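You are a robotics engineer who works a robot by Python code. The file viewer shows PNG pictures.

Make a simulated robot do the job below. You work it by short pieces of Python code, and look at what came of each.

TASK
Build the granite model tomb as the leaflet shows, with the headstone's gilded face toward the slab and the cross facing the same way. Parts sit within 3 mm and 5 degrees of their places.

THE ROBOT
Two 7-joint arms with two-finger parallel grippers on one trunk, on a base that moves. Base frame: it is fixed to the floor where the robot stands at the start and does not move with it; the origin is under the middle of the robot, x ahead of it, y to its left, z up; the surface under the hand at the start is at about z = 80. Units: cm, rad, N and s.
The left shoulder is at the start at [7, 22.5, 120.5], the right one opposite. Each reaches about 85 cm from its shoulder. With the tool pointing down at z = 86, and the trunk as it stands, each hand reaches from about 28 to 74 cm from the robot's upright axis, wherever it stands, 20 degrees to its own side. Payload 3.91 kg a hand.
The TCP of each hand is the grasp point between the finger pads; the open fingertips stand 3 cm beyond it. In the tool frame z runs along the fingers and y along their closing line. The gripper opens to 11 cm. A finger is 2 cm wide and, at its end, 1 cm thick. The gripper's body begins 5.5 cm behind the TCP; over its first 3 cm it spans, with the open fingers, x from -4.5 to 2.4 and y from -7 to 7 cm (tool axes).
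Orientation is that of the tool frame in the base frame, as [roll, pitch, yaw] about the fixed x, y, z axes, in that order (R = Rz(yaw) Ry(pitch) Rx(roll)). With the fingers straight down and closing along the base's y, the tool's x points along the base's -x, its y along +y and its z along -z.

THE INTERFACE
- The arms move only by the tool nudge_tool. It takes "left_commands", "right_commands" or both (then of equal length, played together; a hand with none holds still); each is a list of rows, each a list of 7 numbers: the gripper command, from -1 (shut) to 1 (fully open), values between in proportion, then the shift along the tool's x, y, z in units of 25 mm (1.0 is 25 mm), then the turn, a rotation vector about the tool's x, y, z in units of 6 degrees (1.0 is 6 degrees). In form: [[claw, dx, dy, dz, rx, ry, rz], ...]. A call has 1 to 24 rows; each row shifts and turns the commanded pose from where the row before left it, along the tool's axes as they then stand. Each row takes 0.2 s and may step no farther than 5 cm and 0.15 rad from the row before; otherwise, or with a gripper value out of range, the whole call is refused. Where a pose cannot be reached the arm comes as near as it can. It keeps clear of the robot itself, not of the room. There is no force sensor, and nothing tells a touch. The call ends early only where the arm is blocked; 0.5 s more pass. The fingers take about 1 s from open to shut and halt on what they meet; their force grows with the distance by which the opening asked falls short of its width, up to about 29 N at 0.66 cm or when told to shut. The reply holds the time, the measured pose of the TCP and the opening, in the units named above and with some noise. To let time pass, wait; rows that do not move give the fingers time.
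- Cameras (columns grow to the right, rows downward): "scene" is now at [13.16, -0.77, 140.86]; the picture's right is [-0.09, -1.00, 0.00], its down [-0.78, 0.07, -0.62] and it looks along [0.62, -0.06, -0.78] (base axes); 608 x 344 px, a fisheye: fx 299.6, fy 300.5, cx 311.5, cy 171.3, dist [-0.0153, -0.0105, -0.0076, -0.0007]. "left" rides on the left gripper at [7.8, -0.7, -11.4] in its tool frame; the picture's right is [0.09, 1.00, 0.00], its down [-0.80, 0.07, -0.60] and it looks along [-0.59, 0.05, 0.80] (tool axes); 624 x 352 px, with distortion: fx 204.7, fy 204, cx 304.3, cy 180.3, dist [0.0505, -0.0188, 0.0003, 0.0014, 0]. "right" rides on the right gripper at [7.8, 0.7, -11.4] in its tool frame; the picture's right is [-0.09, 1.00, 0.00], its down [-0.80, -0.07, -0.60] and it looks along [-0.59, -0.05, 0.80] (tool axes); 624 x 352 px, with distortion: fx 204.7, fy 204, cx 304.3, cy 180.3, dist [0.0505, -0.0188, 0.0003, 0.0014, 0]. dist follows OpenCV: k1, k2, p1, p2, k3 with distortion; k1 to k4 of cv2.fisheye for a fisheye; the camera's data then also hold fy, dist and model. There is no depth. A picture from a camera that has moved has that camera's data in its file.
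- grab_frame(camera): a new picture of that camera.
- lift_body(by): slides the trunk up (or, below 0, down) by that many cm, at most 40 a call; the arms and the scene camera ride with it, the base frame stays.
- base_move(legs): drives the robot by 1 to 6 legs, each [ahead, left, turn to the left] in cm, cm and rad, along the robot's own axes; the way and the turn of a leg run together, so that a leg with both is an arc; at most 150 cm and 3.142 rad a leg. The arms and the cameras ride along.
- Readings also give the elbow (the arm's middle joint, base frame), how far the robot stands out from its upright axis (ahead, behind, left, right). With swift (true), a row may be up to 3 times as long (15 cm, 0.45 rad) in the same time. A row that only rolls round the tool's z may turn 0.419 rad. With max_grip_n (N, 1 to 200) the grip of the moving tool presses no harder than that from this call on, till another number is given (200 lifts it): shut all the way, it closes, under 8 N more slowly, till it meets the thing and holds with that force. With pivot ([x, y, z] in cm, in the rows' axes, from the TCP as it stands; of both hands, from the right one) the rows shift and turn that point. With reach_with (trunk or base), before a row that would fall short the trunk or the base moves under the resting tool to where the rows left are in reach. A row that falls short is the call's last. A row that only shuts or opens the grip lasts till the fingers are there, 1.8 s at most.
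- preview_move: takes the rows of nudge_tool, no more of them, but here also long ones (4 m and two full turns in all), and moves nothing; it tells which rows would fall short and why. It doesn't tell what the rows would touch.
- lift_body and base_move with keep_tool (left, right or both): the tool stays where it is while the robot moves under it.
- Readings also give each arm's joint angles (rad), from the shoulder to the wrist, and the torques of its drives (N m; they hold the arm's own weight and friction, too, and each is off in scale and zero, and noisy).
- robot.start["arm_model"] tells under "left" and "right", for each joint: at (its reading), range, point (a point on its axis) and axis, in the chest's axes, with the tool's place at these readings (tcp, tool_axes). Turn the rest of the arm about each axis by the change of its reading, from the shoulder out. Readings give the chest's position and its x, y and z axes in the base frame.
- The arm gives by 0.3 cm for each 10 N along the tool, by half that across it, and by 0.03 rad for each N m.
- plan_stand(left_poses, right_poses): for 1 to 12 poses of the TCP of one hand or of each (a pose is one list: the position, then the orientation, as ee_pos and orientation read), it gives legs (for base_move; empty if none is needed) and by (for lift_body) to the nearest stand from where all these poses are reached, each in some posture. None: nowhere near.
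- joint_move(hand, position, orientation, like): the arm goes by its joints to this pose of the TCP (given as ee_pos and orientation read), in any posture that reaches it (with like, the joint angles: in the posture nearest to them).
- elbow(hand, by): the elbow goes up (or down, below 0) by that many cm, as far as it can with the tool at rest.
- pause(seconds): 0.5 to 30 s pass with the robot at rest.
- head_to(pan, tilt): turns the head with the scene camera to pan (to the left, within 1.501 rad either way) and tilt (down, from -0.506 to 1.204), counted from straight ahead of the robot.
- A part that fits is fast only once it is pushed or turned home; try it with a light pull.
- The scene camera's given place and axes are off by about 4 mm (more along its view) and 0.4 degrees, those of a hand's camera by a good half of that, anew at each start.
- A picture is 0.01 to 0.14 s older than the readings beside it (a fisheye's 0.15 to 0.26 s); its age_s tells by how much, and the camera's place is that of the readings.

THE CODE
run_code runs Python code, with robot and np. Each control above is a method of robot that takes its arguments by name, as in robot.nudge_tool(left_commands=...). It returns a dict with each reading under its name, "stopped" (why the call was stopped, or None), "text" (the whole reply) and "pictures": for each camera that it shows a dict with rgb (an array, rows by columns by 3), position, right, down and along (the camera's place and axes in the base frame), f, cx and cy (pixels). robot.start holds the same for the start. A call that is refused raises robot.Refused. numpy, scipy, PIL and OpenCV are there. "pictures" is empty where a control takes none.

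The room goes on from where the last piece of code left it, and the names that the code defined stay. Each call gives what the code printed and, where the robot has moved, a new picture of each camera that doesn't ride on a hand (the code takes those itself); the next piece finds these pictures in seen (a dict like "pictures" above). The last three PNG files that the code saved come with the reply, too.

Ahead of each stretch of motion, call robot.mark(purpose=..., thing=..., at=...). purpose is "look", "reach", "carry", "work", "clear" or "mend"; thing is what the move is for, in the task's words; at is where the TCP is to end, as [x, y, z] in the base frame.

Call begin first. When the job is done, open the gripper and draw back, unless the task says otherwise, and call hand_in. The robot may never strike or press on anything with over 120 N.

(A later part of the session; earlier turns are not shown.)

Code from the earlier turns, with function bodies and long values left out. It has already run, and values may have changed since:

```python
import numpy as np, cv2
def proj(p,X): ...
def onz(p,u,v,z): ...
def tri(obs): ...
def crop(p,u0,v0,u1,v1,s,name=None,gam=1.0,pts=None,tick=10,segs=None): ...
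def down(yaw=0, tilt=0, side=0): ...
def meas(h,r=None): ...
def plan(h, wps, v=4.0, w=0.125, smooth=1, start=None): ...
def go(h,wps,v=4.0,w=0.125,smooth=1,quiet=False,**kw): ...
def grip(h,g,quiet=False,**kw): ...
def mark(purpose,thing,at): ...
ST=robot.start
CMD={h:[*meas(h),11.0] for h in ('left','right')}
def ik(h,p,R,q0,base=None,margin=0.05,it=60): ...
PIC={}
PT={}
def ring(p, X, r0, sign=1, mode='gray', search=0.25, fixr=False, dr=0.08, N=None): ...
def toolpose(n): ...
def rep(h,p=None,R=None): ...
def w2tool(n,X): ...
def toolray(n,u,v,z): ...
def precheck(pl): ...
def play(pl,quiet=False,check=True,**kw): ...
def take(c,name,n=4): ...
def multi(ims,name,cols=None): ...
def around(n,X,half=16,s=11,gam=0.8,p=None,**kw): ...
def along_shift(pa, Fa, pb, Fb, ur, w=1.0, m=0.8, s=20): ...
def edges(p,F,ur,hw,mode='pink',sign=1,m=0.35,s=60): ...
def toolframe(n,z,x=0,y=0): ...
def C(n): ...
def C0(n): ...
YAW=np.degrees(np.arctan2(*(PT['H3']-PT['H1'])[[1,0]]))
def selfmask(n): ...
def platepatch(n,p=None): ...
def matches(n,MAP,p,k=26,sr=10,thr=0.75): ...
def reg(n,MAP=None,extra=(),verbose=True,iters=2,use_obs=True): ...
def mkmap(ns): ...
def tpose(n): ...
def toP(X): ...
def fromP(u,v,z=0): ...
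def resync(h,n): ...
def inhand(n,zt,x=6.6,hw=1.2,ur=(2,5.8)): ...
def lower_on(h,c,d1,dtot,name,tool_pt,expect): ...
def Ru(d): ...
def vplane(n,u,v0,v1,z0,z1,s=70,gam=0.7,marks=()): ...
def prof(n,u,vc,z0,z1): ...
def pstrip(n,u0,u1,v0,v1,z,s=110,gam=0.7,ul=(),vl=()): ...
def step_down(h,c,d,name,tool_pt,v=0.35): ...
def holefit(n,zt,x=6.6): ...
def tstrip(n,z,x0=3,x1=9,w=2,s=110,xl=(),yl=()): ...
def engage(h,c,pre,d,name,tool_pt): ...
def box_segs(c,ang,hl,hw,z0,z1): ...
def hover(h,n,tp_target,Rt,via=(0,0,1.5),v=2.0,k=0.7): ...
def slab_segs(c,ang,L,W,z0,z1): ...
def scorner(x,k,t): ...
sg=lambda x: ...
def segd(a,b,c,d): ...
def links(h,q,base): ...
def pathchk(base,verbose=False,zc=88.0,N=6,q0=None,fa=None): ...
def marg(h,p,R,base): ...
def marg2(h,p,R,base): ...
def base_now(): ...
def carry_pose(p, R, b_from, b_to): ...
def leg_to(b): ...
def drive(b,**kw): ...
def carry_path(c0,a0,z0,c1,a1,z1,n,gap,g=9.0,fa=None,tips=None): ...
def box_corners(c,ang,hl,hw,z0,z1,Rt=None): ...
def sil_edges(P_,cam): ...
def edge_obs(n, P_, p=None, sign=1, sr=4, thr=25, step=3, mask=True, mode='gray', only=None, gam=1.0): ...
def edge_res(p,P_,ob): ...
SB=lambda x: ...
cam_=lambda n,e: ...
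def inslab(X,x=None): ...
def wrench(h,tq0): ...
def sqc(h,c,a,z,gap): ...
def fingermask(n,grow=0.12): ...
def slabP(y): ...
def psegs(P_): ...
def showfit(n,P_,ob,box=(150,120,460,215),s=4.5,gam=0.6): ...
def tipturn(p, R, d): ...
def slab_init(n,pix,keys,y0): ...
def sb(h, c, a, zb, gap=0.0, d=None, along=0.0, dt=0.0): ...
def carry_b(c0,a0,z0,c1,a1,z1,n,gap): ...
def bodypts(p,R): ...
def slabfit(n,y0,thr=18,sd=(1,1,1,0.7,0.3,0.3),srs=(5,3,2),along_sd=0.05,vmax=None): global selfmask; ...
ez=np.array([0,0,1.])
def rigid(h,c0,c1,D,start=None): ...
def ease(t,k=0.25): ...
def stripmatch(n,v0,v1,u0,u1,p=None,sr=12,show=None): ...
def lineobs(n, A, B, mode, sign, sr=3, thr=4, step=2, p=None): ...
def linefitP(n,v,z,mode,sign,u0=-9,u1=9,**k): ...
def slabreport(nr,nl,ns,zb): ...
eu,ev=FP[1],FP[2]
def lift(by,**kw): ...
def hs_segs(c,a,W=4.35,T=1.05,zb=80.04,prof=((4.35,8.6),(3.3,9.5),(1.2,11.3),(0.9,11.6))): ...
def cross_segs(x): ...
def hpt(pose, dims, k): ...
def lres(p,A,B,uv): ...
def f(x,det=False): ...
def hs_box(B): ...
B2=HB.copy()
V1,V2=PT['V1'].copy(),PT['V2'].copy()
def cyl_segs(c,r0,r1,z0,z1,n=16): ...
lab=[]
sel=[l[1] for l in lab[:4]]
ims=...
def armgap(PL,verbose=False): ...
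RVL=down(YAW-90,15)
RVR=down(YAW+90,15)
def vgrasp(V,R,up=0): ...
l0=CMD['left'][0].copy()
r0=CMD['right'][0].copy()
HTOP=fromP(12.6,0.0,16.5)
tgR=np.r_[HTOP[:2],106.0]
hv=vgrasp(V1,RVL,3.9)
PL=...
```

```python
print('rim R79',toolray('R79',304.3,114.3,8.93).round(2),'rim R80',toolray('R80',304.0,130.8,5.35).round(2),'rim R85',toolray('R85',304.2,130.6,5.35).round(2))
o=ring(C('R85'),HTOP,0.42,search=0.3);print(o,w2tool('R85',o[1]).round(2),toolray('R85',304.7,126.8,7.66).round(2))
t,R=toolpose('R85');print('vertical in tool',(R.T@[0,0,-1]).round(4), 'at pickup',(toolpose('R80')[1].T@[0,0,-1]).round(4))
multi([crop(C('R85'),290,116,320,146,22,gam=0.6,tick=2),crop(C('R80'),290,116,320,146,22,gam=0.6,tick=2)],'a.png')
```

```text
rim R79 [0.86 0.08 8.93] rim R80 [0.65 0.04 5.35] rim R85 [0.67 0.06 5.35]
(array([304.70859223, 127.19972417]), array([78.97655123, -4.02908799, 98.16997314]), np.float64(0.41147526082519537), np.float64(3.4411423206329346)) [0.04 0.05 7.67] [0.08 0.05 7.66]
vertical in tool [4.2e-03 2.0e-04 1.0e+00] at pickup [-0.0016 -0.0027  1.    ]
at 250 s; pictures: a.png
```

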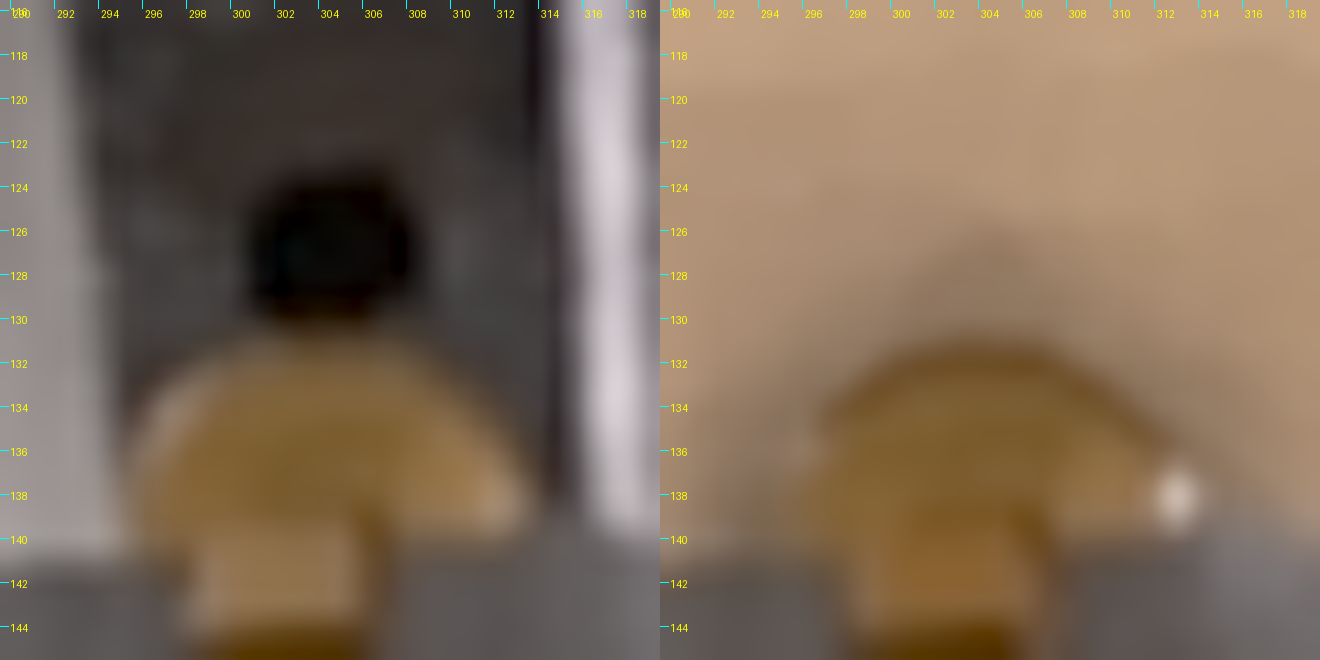

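```python
print('top',toolray('R85',303.5,173,0.4).round(2),toolray('R80',303.6,178.5,0.4).round(2))
TQ0={h:np.array(ST[h+'_joint torques']) for h in CMD}
p0,R,_=CMD['right'];d=R@np.array([0.19,0.05,0])
go('right',[(p0+d+[0,0,-0.55],None,None,0.3),(p0+d+[0,0,-1.7],None,None,0.35)],smooth=0.5)
take('right','R86');rep('right');print(wrench('right',TQ0['right']))
o=ring(C('R86'),fromP(12.6,-6.6,5),0.42,search=0.3);o0=ring(C('R85'),fromP(12.6,-6.6,5),0.42,search=0.3);print(w2tool('R86',o[1]).round(2),w2tool('R85',o0[1]).round(2))
multi([crop(C('R86'),275,100,335,190,9,gam=0.6,tick=5),crop(C('R85'),275,100,335,190,9,gam=0.6,tick=5)],'a.png')
```

```text
top [-0.32 -0.06  0.4 ] [-0.79 -0.1   0.4 ]
t=252.0 chest [25.12, -9.81, 128.7]
 right p=[ 79.06  -4.18 104.23] err=[-0.02  0.08 -0.07] rerr=[ 0.17 -0.03  0.01] open=0.52 q=[1.92, -0.02, -2.08, 1.2, -1.2, 0.5, 1.26] tq=[17.0, 3.1, 5.8, -3.7, -0.1, -0.0, 0.1]
right true [ 78.91  -4.29 104.35] err-cmd [-0.17 -0.02  0.05] [ 0.15 -0.13  0.16]
[-0.3  0.4 -0.7]
[ 6.56 -0.08 17.66] [ 6.71  0.02 19.14]
at 252 s; pictures: scene, a.png
```

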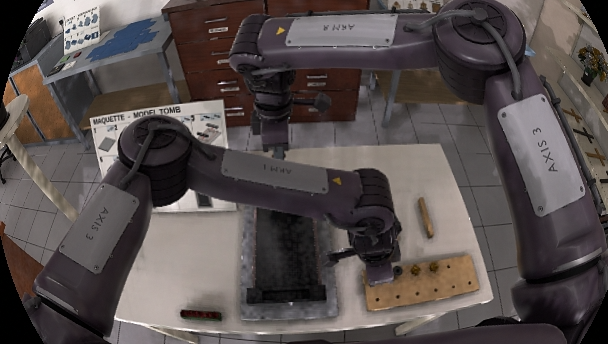

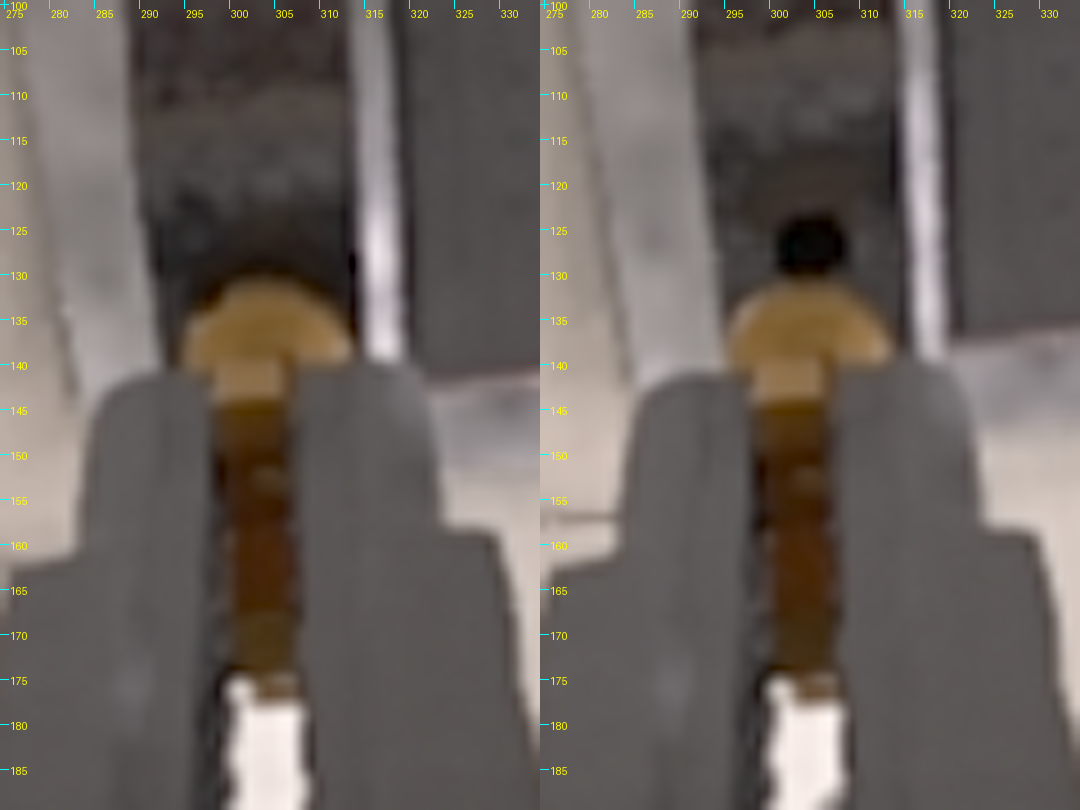

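```python
go('right',[(CMD['right'][0]+[0,0,-0.9],None,None,0.35)],smooth=0.5)
take('right','R87');rep('right');print(wrench('right',TQ0['right']))
multi([crop(C('R87'),275,100,335,190,9,gam=0.6,tick=5,pts=[HTOP])],'a.png')
```

```text
t=253.0 chest [24.92, -9.67, 128.76]
 right p=[ 79.    -4.46 103.62] err=[-0.08 -0.2   0.22] rerr=[ 0.29 -0.02  0.01] open=0.52 q=[1.9, -0.02, -2.08, 1.19, -1.19, 0.49, 1.26] tq=[14.3, 2.4, 5.0, -3.1, -0.1, -0.1, 0.1]
right true [ 78.99  -4.32 103.64] err-cmd [-0.09 -0.05  0.24] [ 0.41 -0.19  0.04]
[-0.2  0.6 -6.3]
at 253 s; pictures: scene, a.png
```

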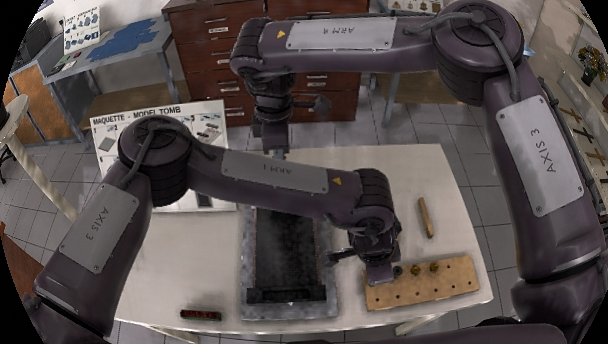

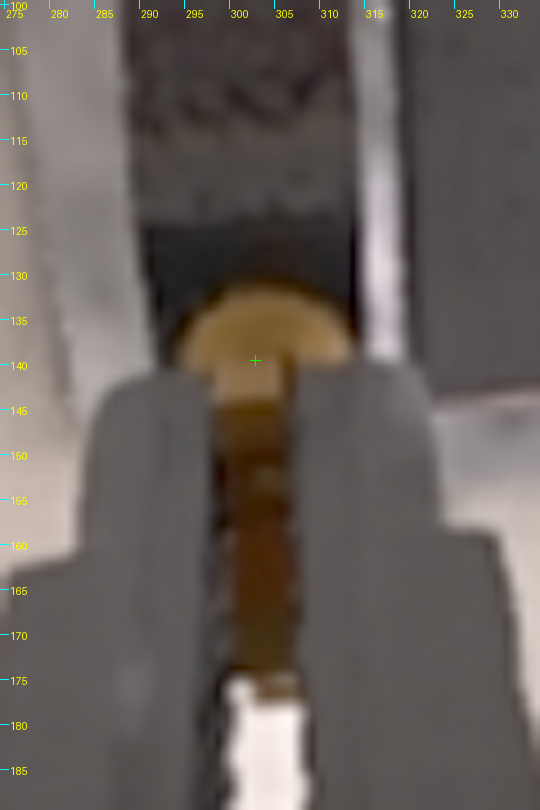

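```python
multi([crop(C('S34'),190,85,260,225,5,gam=0.9),crop(C('S25'),60,115,140,255,5,gam=0.9),crop(C('S24'),270,45,330,185,5,gam=0.9)],'a.png')
print(onz(C('L17'),407.5,166,80.04).round(1),onz(C('R57'),291,174.5,80.04).round(1),onz(C('L29'),469,149,80.04).round(1))
print(toolray('L36',304.2,137.1,0).round(2),w2tool('L36',V1).round(2));o=ring(C('L36'),V1,1.15,search=0.3,dr=0.1);print(o,w2tool('L36',o[1]).round(2));o=ring(C('L36'),V1,0.42,search=0.3);print(o,w2tool('L36',o[1]).round(2))
```

```text
[79.6  8.8 80. ] [79.4  9.3 80. ] [79.5  8.8 80. ]
[ 2.62 -0.02  0.  ] [0.72 0.02 4.18]
(array([304.51951585, 136.23334194]), array([ 58.68222379, -25.22642031,  85.10040332]), np.float64(1.1945048641744915), np.float64(3.5240185260772705)) [0.81 0.17 4.16]
(array([304.22392059, 137.25360319]), array([ 58.67094425, -25.3332377 ,  85.10040332]), np.float64(0.37886693219821344), np.float64(3.6415164470672607)) [0.71 0.16 4.18]
at 253 s; pictures: a.png
```

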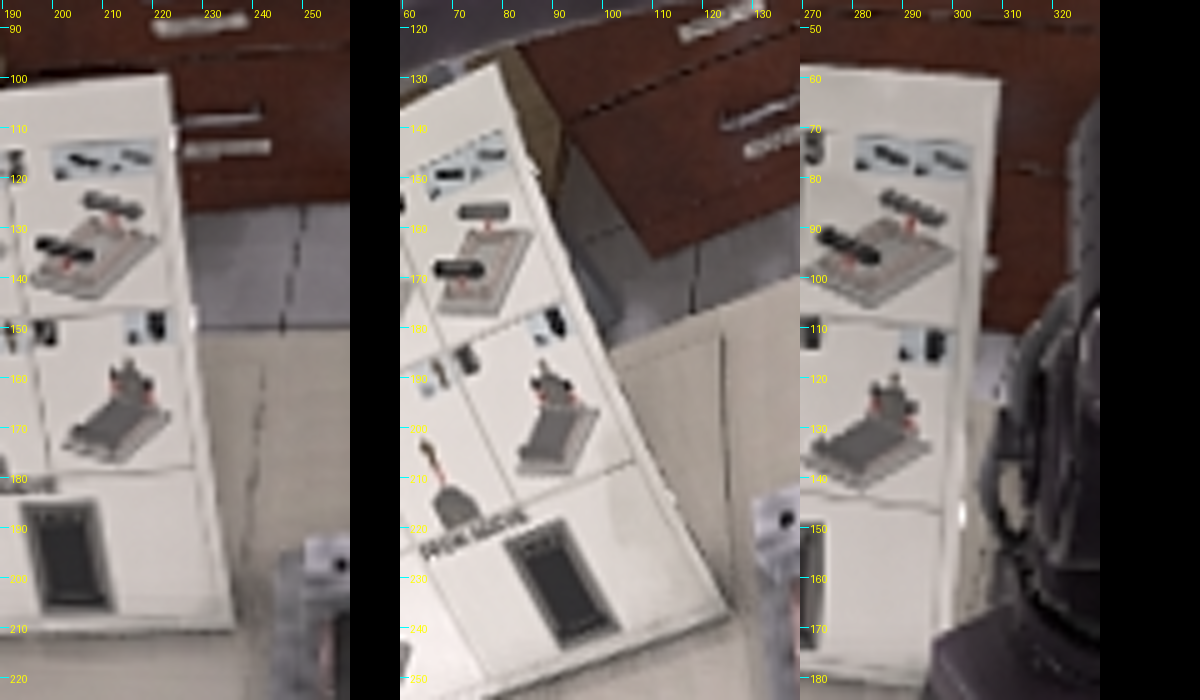

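```python
LT=tri([(C('S34'),222.8,99.3),(C('S25'),79.5,127),(C('S24'),309.4,60.7)]);print(LT)
mark('clear','cross',CMD['right'][0]+[0,-6,3.5])
grip('right',2.6,quiet=True);take('right','R88')
r0=CMD['right'][0].copy();l0,Rl,_=CMD['left']
PL={'right':plan('right',[(r0-1.0*ev+2.6*ez,None,None,1.2),(r0-7*ev+3.5*ez-1*eu,None,3.0,2.5),([74,-20,104],down(YAW+90,6),3.8,2.5)]),
    'left':plan('left',[(l0+Rl@[0,0.15,0]+[0,0,-3.93],None,3.4,0.7)])}
print({h:len(PL[h]) for h in PL},min(armgap(PL)))
mark('reach','vase',PL['left'][-1][0])
play(PL);take('left','L37')
grip('left',0.0,quiet=True);print(ST['left_opening']);take('left','L38');take('right','R89');take('scene','S39');rep('left')
multi([crop(C('L37'),265,105,345,195,7,gam=0.6,tick=5),crop(C('L38'),265,105,345,195,7,gam=0.6,tick=5),crop(C('R88'),265,105,345,195,7,gam=0.6,tick=5)],'a.png')
crop(C('R89'),100,40,500,230,3.5,'b.png',gam=0.7,tick=20)
```

```text
(array([ 94.75107398,  10.08009413, 105.88301057]), [0.303, 0.085, 0.221])
{'right': 11, 'left': 8} (17, 13)
t=257.4 chest [24.96, -9.89, 128.89]
 right p=[ 74.03 -19.91 103.97] err=[ 0.03  0.09 -0.03] rerr=[ 0.25 -0.2   0.04] open=3.71 q=[2.0, 0.61, -2.09, 1.8, -1.13, 0.31, 1.22] tq=[14.4, -0.1, 7.4, -2.1, 0.0, -0.1, 0.1]
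 left p=[ 58.82 -24.88  85.24] err=[ 0.14  0.05 -0.13] rerr=[ 0.16  0.04 -0.04] open=3.41 q=[1.36, -0.17, -1.98, 1.45, -0.91, -0.17, 1.56] tq=[12.5, -1.8, 9.0, 2.1, 0.6, -0.2, 0.3]
2.4
left true [ 58.87 -25.    85.16] err-cmd [ 0.19 -0.07 -0.21] [ 0.04  0.21 -0.05]
at 259 s; pictures: scene, a.png, b.png
```

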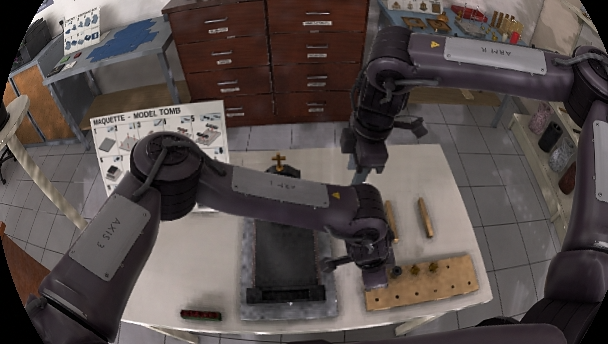

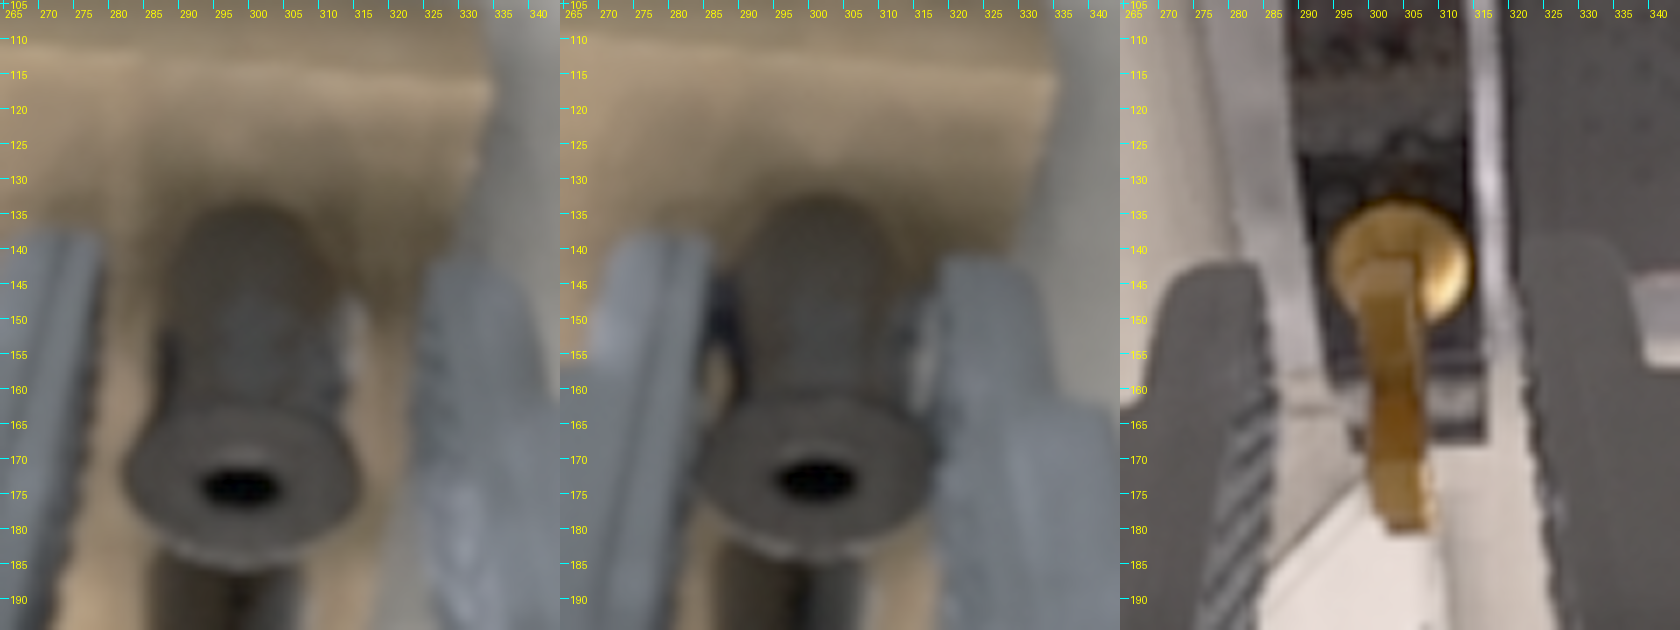

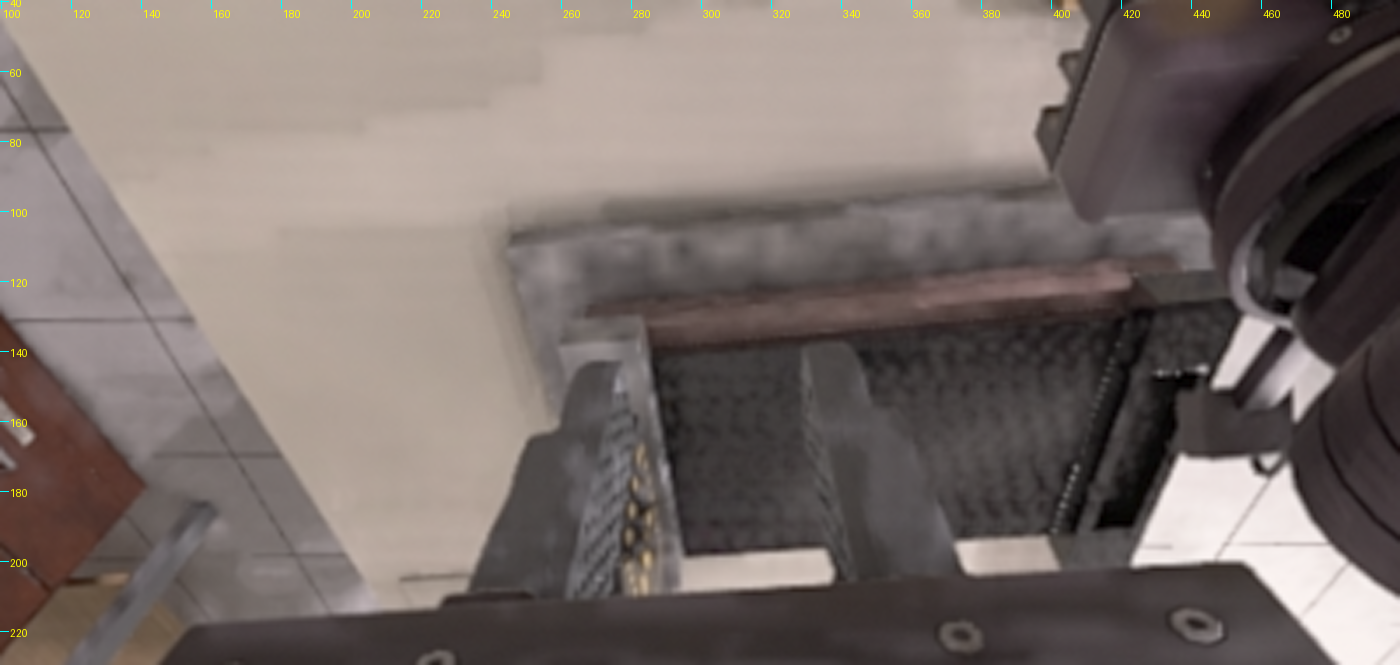

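```python
r0=CMD['right'][0].copy();l0,Rl,_=CMD['left']
VH={'L':fromP(12.6,6.6,5),'R':fromP(12.6,-6.6,5)}
def vplace(H,R,up): return H+[0,0,2.15+up]-R@[0,0,1.5]
tgL=vplace(VH['L'],RVL,1.75);hv=vgrasp(V2,RVR,3.9)
PL={'left':plan('left',[(l0+[0,0,1.7],None,None,0.8),(l0+[0,1.5,7],None,None,3),([61,-3,95],None,None,4.2),([72,7.5,95],None,None,4.2),(tgL+[-0.5,2.0,1.5],None,None,3),(tgL,RVL,None,1.2)]),
    'right':plan('right',[([73,-23,103],None,None,0.5),([66,-31,97],RVR,3.8,2.5),(hv+[0.5,-0.5,2.0],RVR,3.8,3),(hv,RVR,3.8,1.2)])}
print({h:len(PL[h]) for h in PL},precheck(PL));print(armgap(PL))
```

```text
{'left': 19, 'right': 19} None
[(17, 13), (17, 12), (16, 11), (16, 9), (16, 7), (17, 6), (19, 8), (21, 11), (25, 14), (29, 18), (32, 22), (36, 27), (41, 30), (43, 32), (44, 32), (44, 32), (44, 32), (43, 31), (43, 31)]
at 259 s; pictures: scene
```

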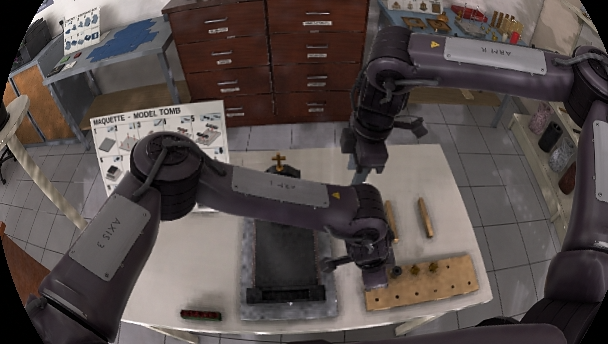

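```python
PL['right']=plan('right',[([75,-26,102],None,None,1.0),([66,-32,97],RVR,3.8,2.5),(hv+[0.5,-0.5,2.0],RVR,3.8,3),(hv,RVR,3.8,1.2)])
print(armgap(PL))
mark('carry','vase',tgL-[0,0,1.75])
play(PL);take('left','L39');take('right','R90');take('scene','S40');rep('left',tgL,RVL);rep('right',hv,RVR)
multi([crop(C('L39'),265,85,345,195,7,gam=0.6,tick=5,pts=[VH['L']]),crop(C('R90'),265,85,345,195,7,gam=0.6,tick=5,pts=[V2,V2-[0,0,3.45]]),crop(C('S40'),235,140,305,215,9,gam=0.6,tick=5,pts=[VH['L']])],'a.png')
```

```text
[(17, 13), (17, 12), (17, 11), (17, 9), (17, 7), (19, 7), (22, 10), (25, 13), (28, 17), (31, 21), (35, 25), (39, 29), (42, 31), (44, 33), (44, 33), (44, 33), (44, 32), (43, 31), (43, 31)]
t=263.0 chest [25.0, -9.7, 127.62]
 left p=[78.98  2.89 91.98] err=[ 0.1  -0.02 -0.04] rerr=[0.39 0.1  0.01] open=2.40 q=[1.64, 0.44, -2.03, 1.37, -0.95, 0.3, 0.96] tq=[17.6, 0.8, 9.0, -0.2, 0.6, -0.1, 0.4]
 right p=[ 58.72 -30.73  89.27] err=[ 0.   -0.01 -0.03] rerr=[0.24 0.15 0.28] open=3.71 q=[1.7, 1.28, -2.24, 2.21, -0.89, -0.11, 0.84] tq=[7.4, -0.6, 6.3, 1.7, 0.3, 0.1, 0.1]
left true [79.03  2.87 92.16] err-cmd [ 0.16 -0.04  0.14] [ 0.15  0.07 -0.13] | to target [ 0.16 -0.04  0.14] [ 0.15  0.07 -0.13]
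right true [ 58.62 -30.63  89.19] err-cmd [-0.1   0.08 -0.1 ] [0.28 0.09 0.23] | to target [-0.1   0.08 -0.1 ] [0.28 0.09 0.23]
at 263 s; pictures: scene, a.png
```

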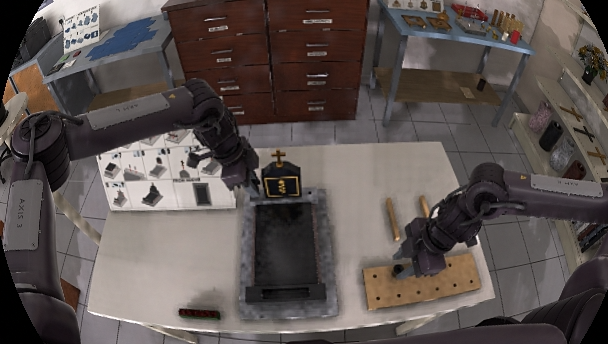

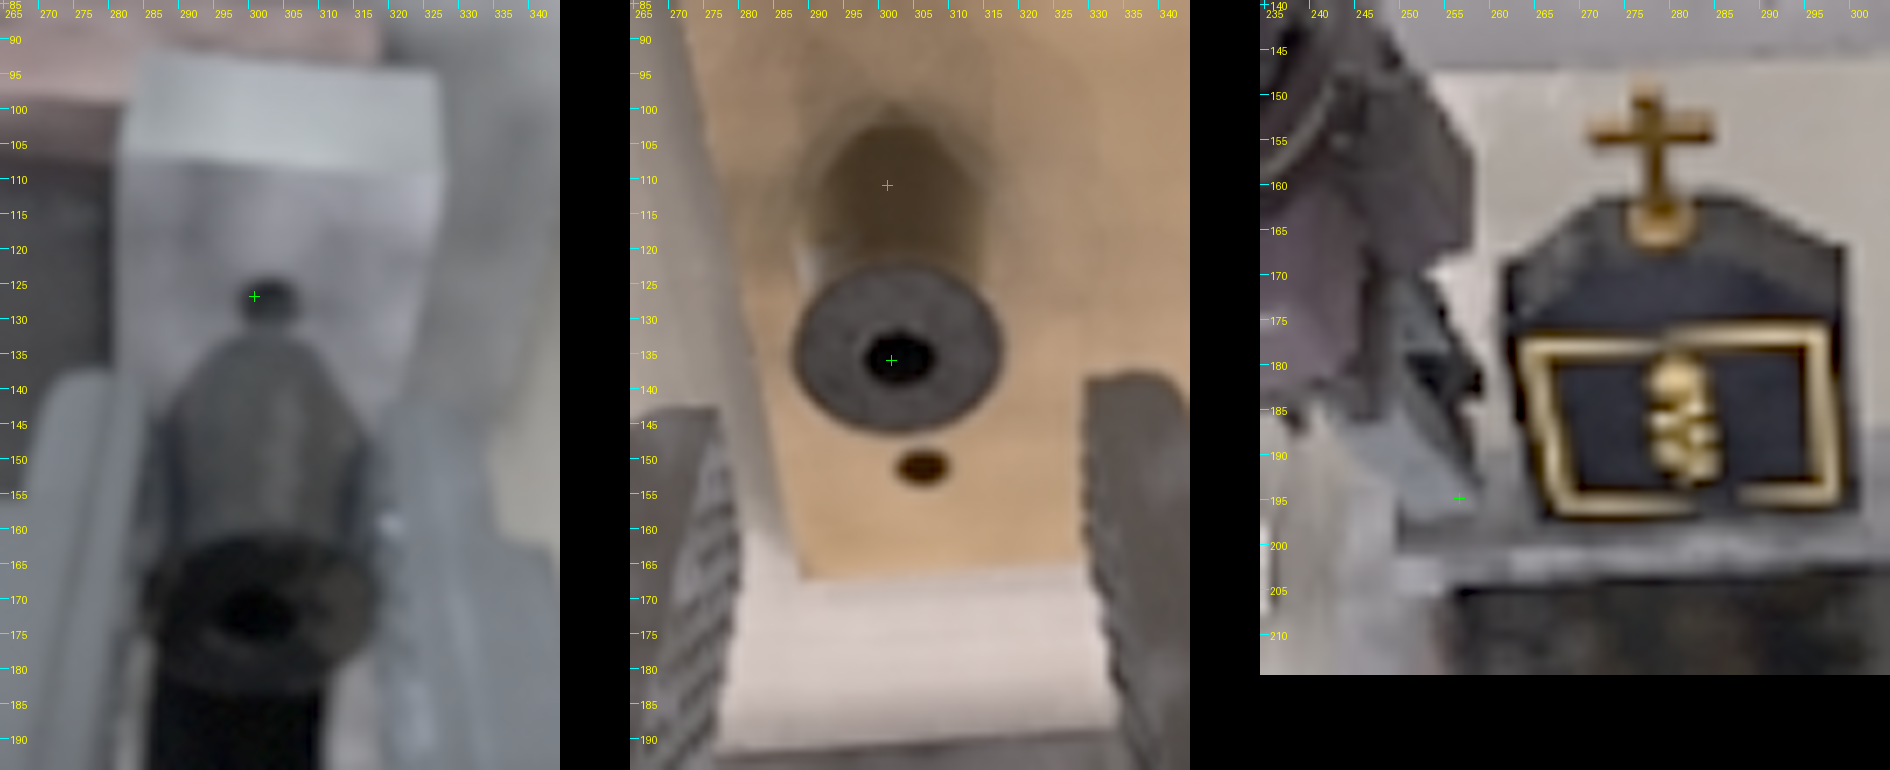

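```python
def zfix(n,z):
    # picture with the TCP height set to z
    p=dict(C(n));p['position']=p['position']+[0,0,z-toolpose(n)[0][2]];t,R=toolpose(n);return p,np.r_[t[:2],z],R
for n in ('L36','L37','L38','L39'): print(n,toolpose(n)[0].round(2),PIC[n]['tp'],PIC[n]['cmd'][0].round(2))
a=onz(C('L36'),305.2,105.2,81.65);b=onz(C('L36'),304.3,137.0,85.1);print('base edge - top',(a-b).round(2))
a=onz(C('R90'),302.0,102.0,81.65);b=onz(C('R90'),303.0,135.6,85.1);print('base edge - top',(a-b).round(2))
multi([crop(C(n),283,115,323,190,12,gam=0.6,tick=2) for n in ('L37','L38','L39')],'a.png')
```

```text
L36 [ 58.51 -24.95  89.33] [ 58.42 -24.86  89.32] [ 58.53 -24.93  89.3 ]
L37 [ 58.84 -24.92  85.44] [ 58.82 -24.88  85.24] [ 58.68 -24.93  85.37]
L38 [ 58.87 -25.    85.16] [ 58.7  -25.05  85.35] [ 58.68 -24.93  85.37]
L39 [79.03  2.87 92.16] [78.98  2.89 91.98] [78.88  2.91 92.02]
base edge - top [-0.09  0.73 -3.45]
base edge - top [-0.02 -0.84 -3.45]
at 263 s; pictures: a.png
```

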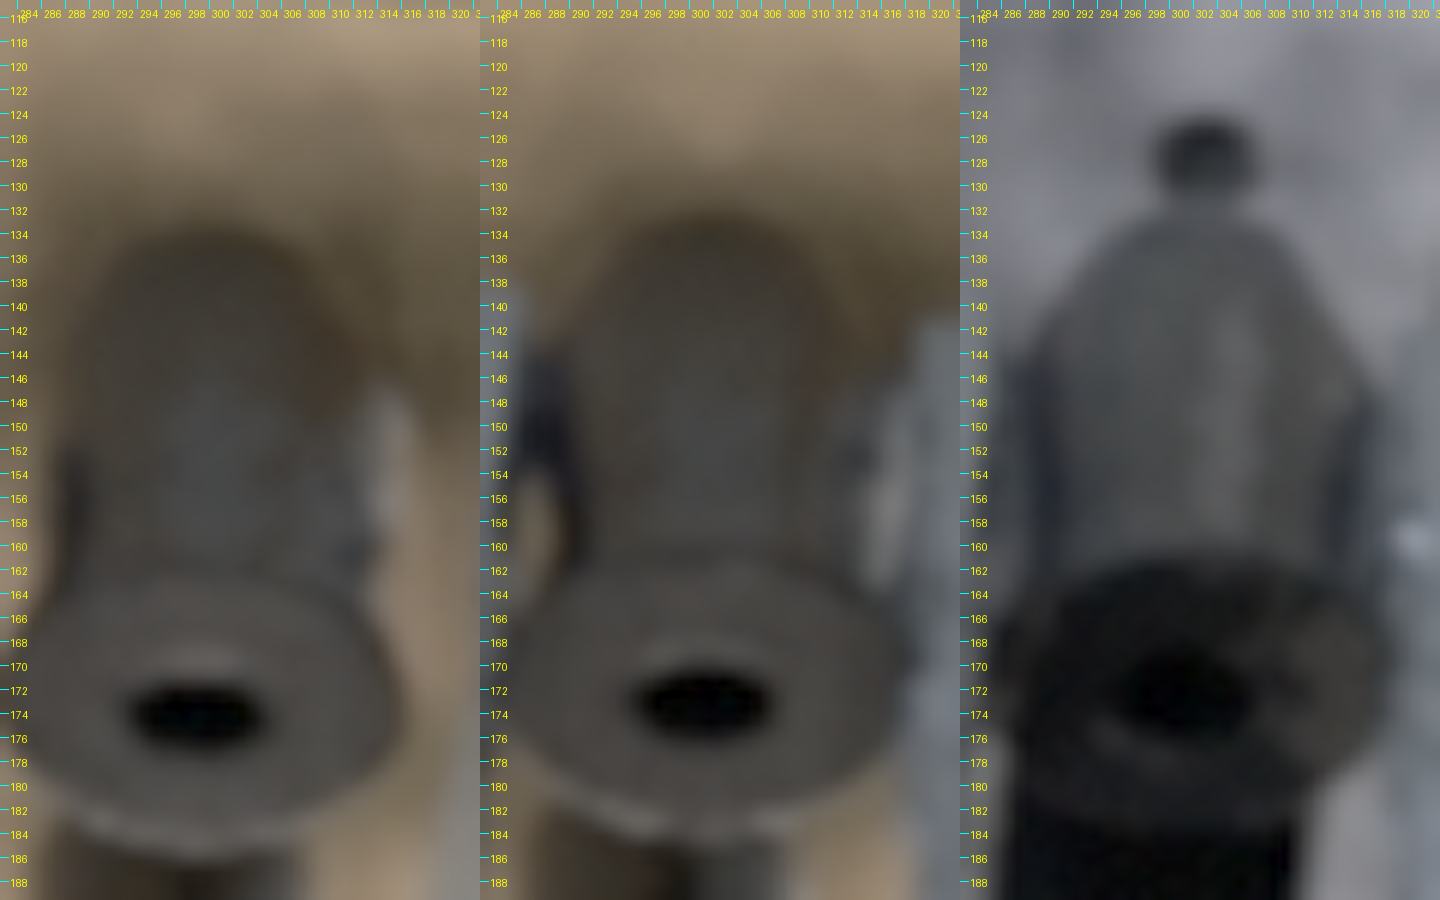

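```python
p,t,R=zfix('L38',85.30);top=onz(p,301.0,173.0,85.1)-t;bs=onz(p,302.1,131.9,81.65)-t-0.79*ev;print('pickup: top',top.round(2),'base',bs.round(2))
ax=(top+bs)/2;peg_t=np.r_[bs[:2]*0.7+top[:2]*0.3,bs[2]-0.8]@R
p,t,R=zfix('L39',92.07);o=ring(p,VH['L'],0.42,search=0.35);hole=onz(p,303.0,128.2,86.67)-t;print('hole',hole.round(2),(o[1]-t).round(2),o[2],'peg',(R@peg_t).round(2))
cn=[(onz(p,*uv,86.67)-t).round(2) for uv in ((281.5,105.8),(327.8,109.8))];print('corners',cn,np.linalg.norm(cn[0]-cn[1]))
dL=hole-R@peg_t;print(dL.round(2))
print('right: vase top in tool',toolray('R90',303.0,135.6,4.18).round(2),(onz(C('R90'),303.0,135.6,85.1)-toolpose('R90')[0]).round(2))
```

```text
pickup: top [ 0.01 -0.21 -0.2 ] base [-0.08 -0.22 -3.65]
hole [ 0.03 -0.39 -5.4 ] [ 0.03 -0.32 -5.4 ] 0.3607748287636946 peg [-0.04 -0.21 -4.45]
corners [array([-1.84,  1.45, -5.4 ]), array([ 1.75,  1.58, -5.4 ])] 3.5923529893372113
[ 0.08 -0.18 -0.95]
right: vase top in tool [ 0.75 -0.02  4.18] [ 0.    0.27 -4.09]
at 263 s; pictures: none, as the robot has not moved
```

```python
TQ0={h:np.array(ST[h+'_joint torques']) for h in CMD}
l0=CMD['left'][0].copy();r0=CMD['right'][0].copy();d=np.array([0.08,-0.13,0])
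PL={'left':plan('left',[(l0+d+[0,0,-0.5],None,None,0.25),(l0+d+[0,0,-1.35],None,None,0.3)],smooth=0.5),'right':plan('right',[(r0+[0,-0.1,-3.85],None,3.4,0.8)])}
print({h:len(PL[h]) for h in PL})
play(PL);take('left','L40');take('right','R91');rep('left');rep('right');print(wrench('left',TQ0['left']))
multi([crop(C('L40'),270,95,335,190,9,gam=0.6,tick=5),crop(C('R91'),270,95,335,190,9,gam=0.6,tick=5)],'a.png')
```

```text
{'left': 6, 'right': 7}
t=264.9 chest [25.05, -9.77, 126.98]
 left p=[78.95  2.8  90.7 ] err=[-0.01  0.02  0.03] rerr=[ 0.27  0.04 -0.04] open=2.40 q=[1.63, 0.42, -2.05, 1.35, -0.92, 0.3, 0.96] tq=[18.5, 0.8, 9.0, -0.2, 0.5, -0.1, 0.3]
 right p=[ 58.69 -30.81  85.38] err=[-0.03  0.01 -0.07] rerr=[ 0.24 -0.08  0.16] open=3.40 q=[1.6, 1.24, -2.25, 2.14, -0.79, -0.14, 0.79] tq=[8.8, 1.2, 6.6, 2.4, 0.2, -0.0, 0.1]
left true [79.    2.84 90.73] err-cmd [0.05 0.05 0.06] [ 0.11  0.04 -0.01]
right true [ 58.68 -30.83  85.2 ] err-cmd [-0.04 -0.01 -0.25] [0.31 0.03 0.24]
[-0.5  0.7  1.9]
at 265 s; pictures: scene, a.png
```

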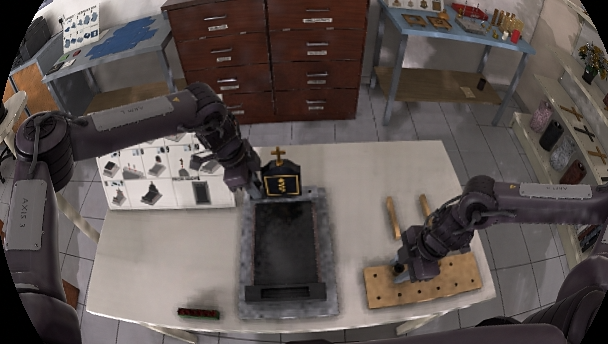

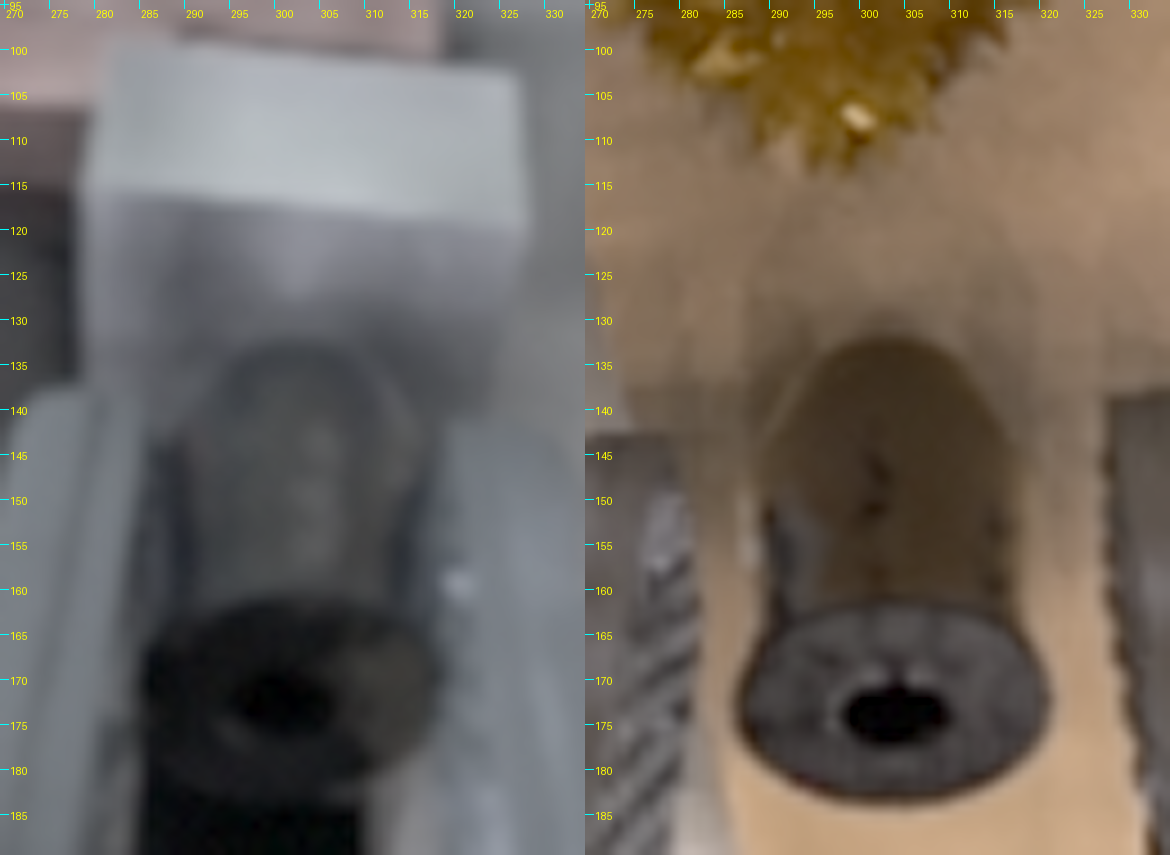

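```python
l0=CMD['left'][0].copy()
PL={'left':plan('left',[(l0+[0,0,-0.5],None,None,0.2)],smooth=0.5),'right':[(CMD['right'][0],CMD['right'][1],0.0)]}
play(PL);take('left','L41');take('right','R92');rep('left');rep('right');print(wrench('left',TQ0['left']))
p,t,R=zfix('L41',(toolpose('L41')[0][2]+meas('left')[0][2])/2);cn=[(onz(p,*uv,86.67)-t).round(2) for uv in ((278,118),(329,122))];print(t)
multi([crop(C('L41'),270,95,335,190,9,gam=0.6,tick=5),crop(C('R92'),270,95,335,190,9,gam=0.6,tick=5)],'a.png')
```

```text
t=266.5 chest [24.96, -9.9, 126.91]
 left p=[79.12  2.73 90.26] err=[ 0.16 -0.05  0.09] rerr=[ 0.27  0.04 -0.04] open=2.40 q=[1.62, 0.42, -2.05, 1.34, -0.92, 0.3, 0.96] tq=[16.2, -0.7, 8.1, -0.5, 0.7, -0.1, 0.3]
 right p=[ 58.68 -30.84  85.43] err=[-0.04 -0.02 -0.02] rerr=[0.07 0.04 0.02] open=2.39 q=[1.6, 1.23, -2.25, 2.14, -0.79, -0.15, 0.79] tq=[7.7, 0.6, 6.3, 1.8, 0.3, 0.2, 0.1]
left true [79.08  2.82 90.43] err-cmd [0.13 0.04 0.26] [0.26 0.   0.08]
right true [ 58.69 -30.89  85.42] err-cmd [-0.02 -0.08 -0.03] [ 0.1  -0.03  0.03]
[ 0.4 -1.4 -3.5]
[79.08484771  2.82085836 90.34302823]
at 267 s; pictures: scene, a.png
```

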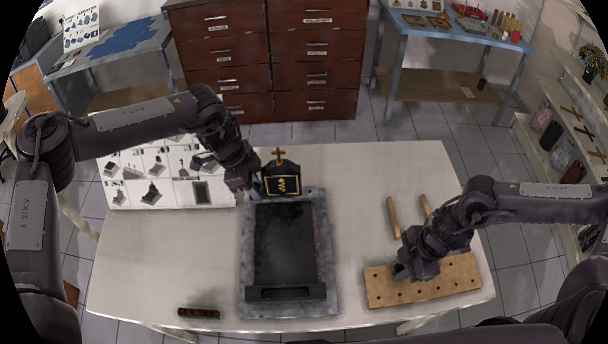

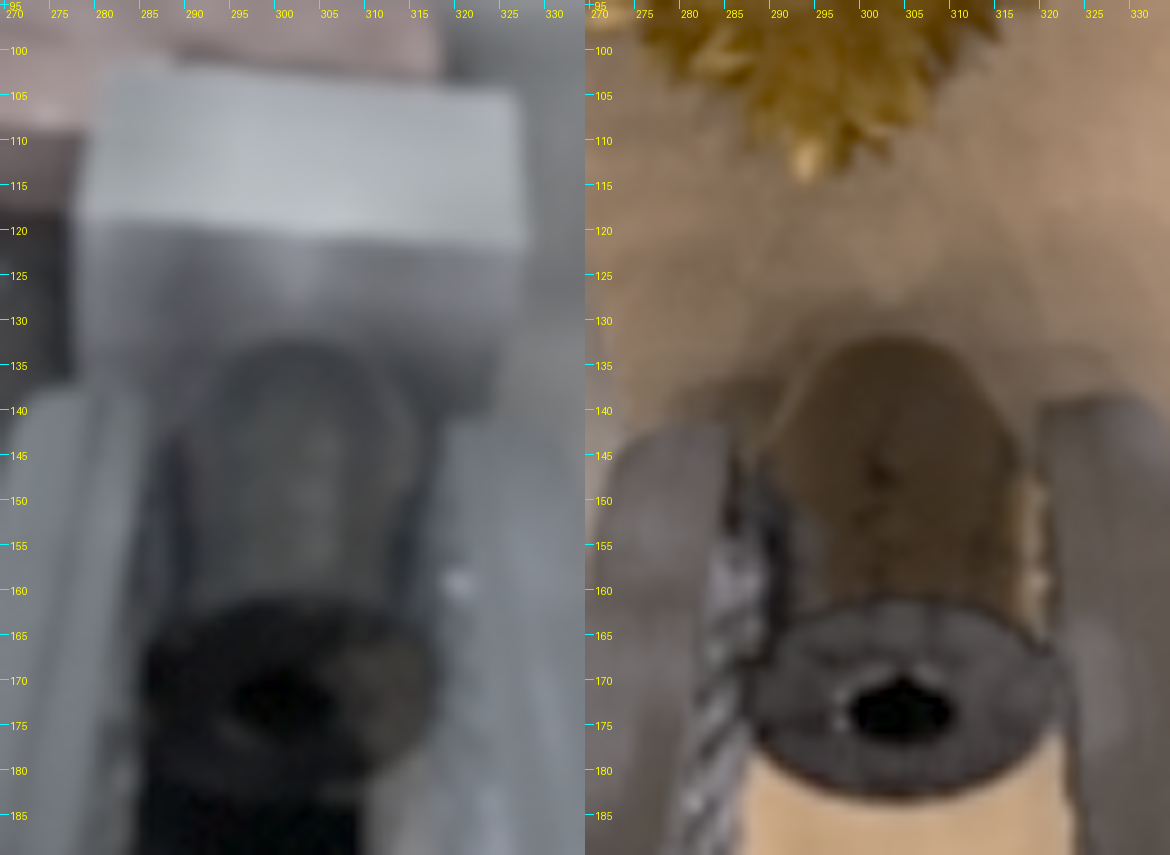

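```python
FB=np.array([49.6,16,81.2]);lab=[]
for n in PIC:
    if n[0] in 'RL' and n not in('R0','R1','L0','L1') and not n.endswith('r'):
        uv=proj(C(n),FB);dv=C(n)['position']-FB;d=np.linalg.norm(dv)
        if 15<uv[0]<610 and 5<uv[1]<340 and d<45 and fingermask(n)[int(uv[1]),int(uv[0])]: lab.append((round(d),n,dv.round().tolist()))
lab.sort();print(lab)
multi([around(n,FB,half=48,s=4,gam=0.65) for d,n,_ in lab[:12]],'a.png',4)
```

```text
[(29, 'R14', [-0.0, -21.0, 20.0]), (32, 'L28', [23.0, -8.0, 22.0]), (33, 'R57', [11.0, -21.0, 23.0]), (36, 'L29', [10.0, 18.0, 30.0]), (42, 'R38', [29.0, -26.0, 17.0]), (42, 'R40', [29.0, -25.0, 17.0]), (42, 'R41', [29.0, -25.0, 16.0]), (42, 'R42', [29.0, -25.0, 16.0]), (42, 'R72', [27.0, -25.0, 20.0]), (42, 'R73', [27.0, -25.0, 20.0]), (43, 'R36', [29.0, -26.0, 18.0]), (43, 'R37', [29.0, -26.0, 18.0]), (43, 'R39', [29.0, -25.0, 18.0]), (43, 'R71', [27.0, -25.0, 22.0]), (44, 'R35', [29.0, -28.0, 17.0]), (44, 'R35b', [29.0, -28.0, 16.0]), (44, 'R55', [29.0, -28.0, 19.0]), (44, 'R56', [29.0, -28.0, 18.0]), (45, 'R34', [29.0, -28.0, 19.0]), (45, 'R54', [29.0, -28.0, 20.0]), (45, 'R66', [25.0, -32.0, 18.0])]
at 267 s; pictures: a.png
```

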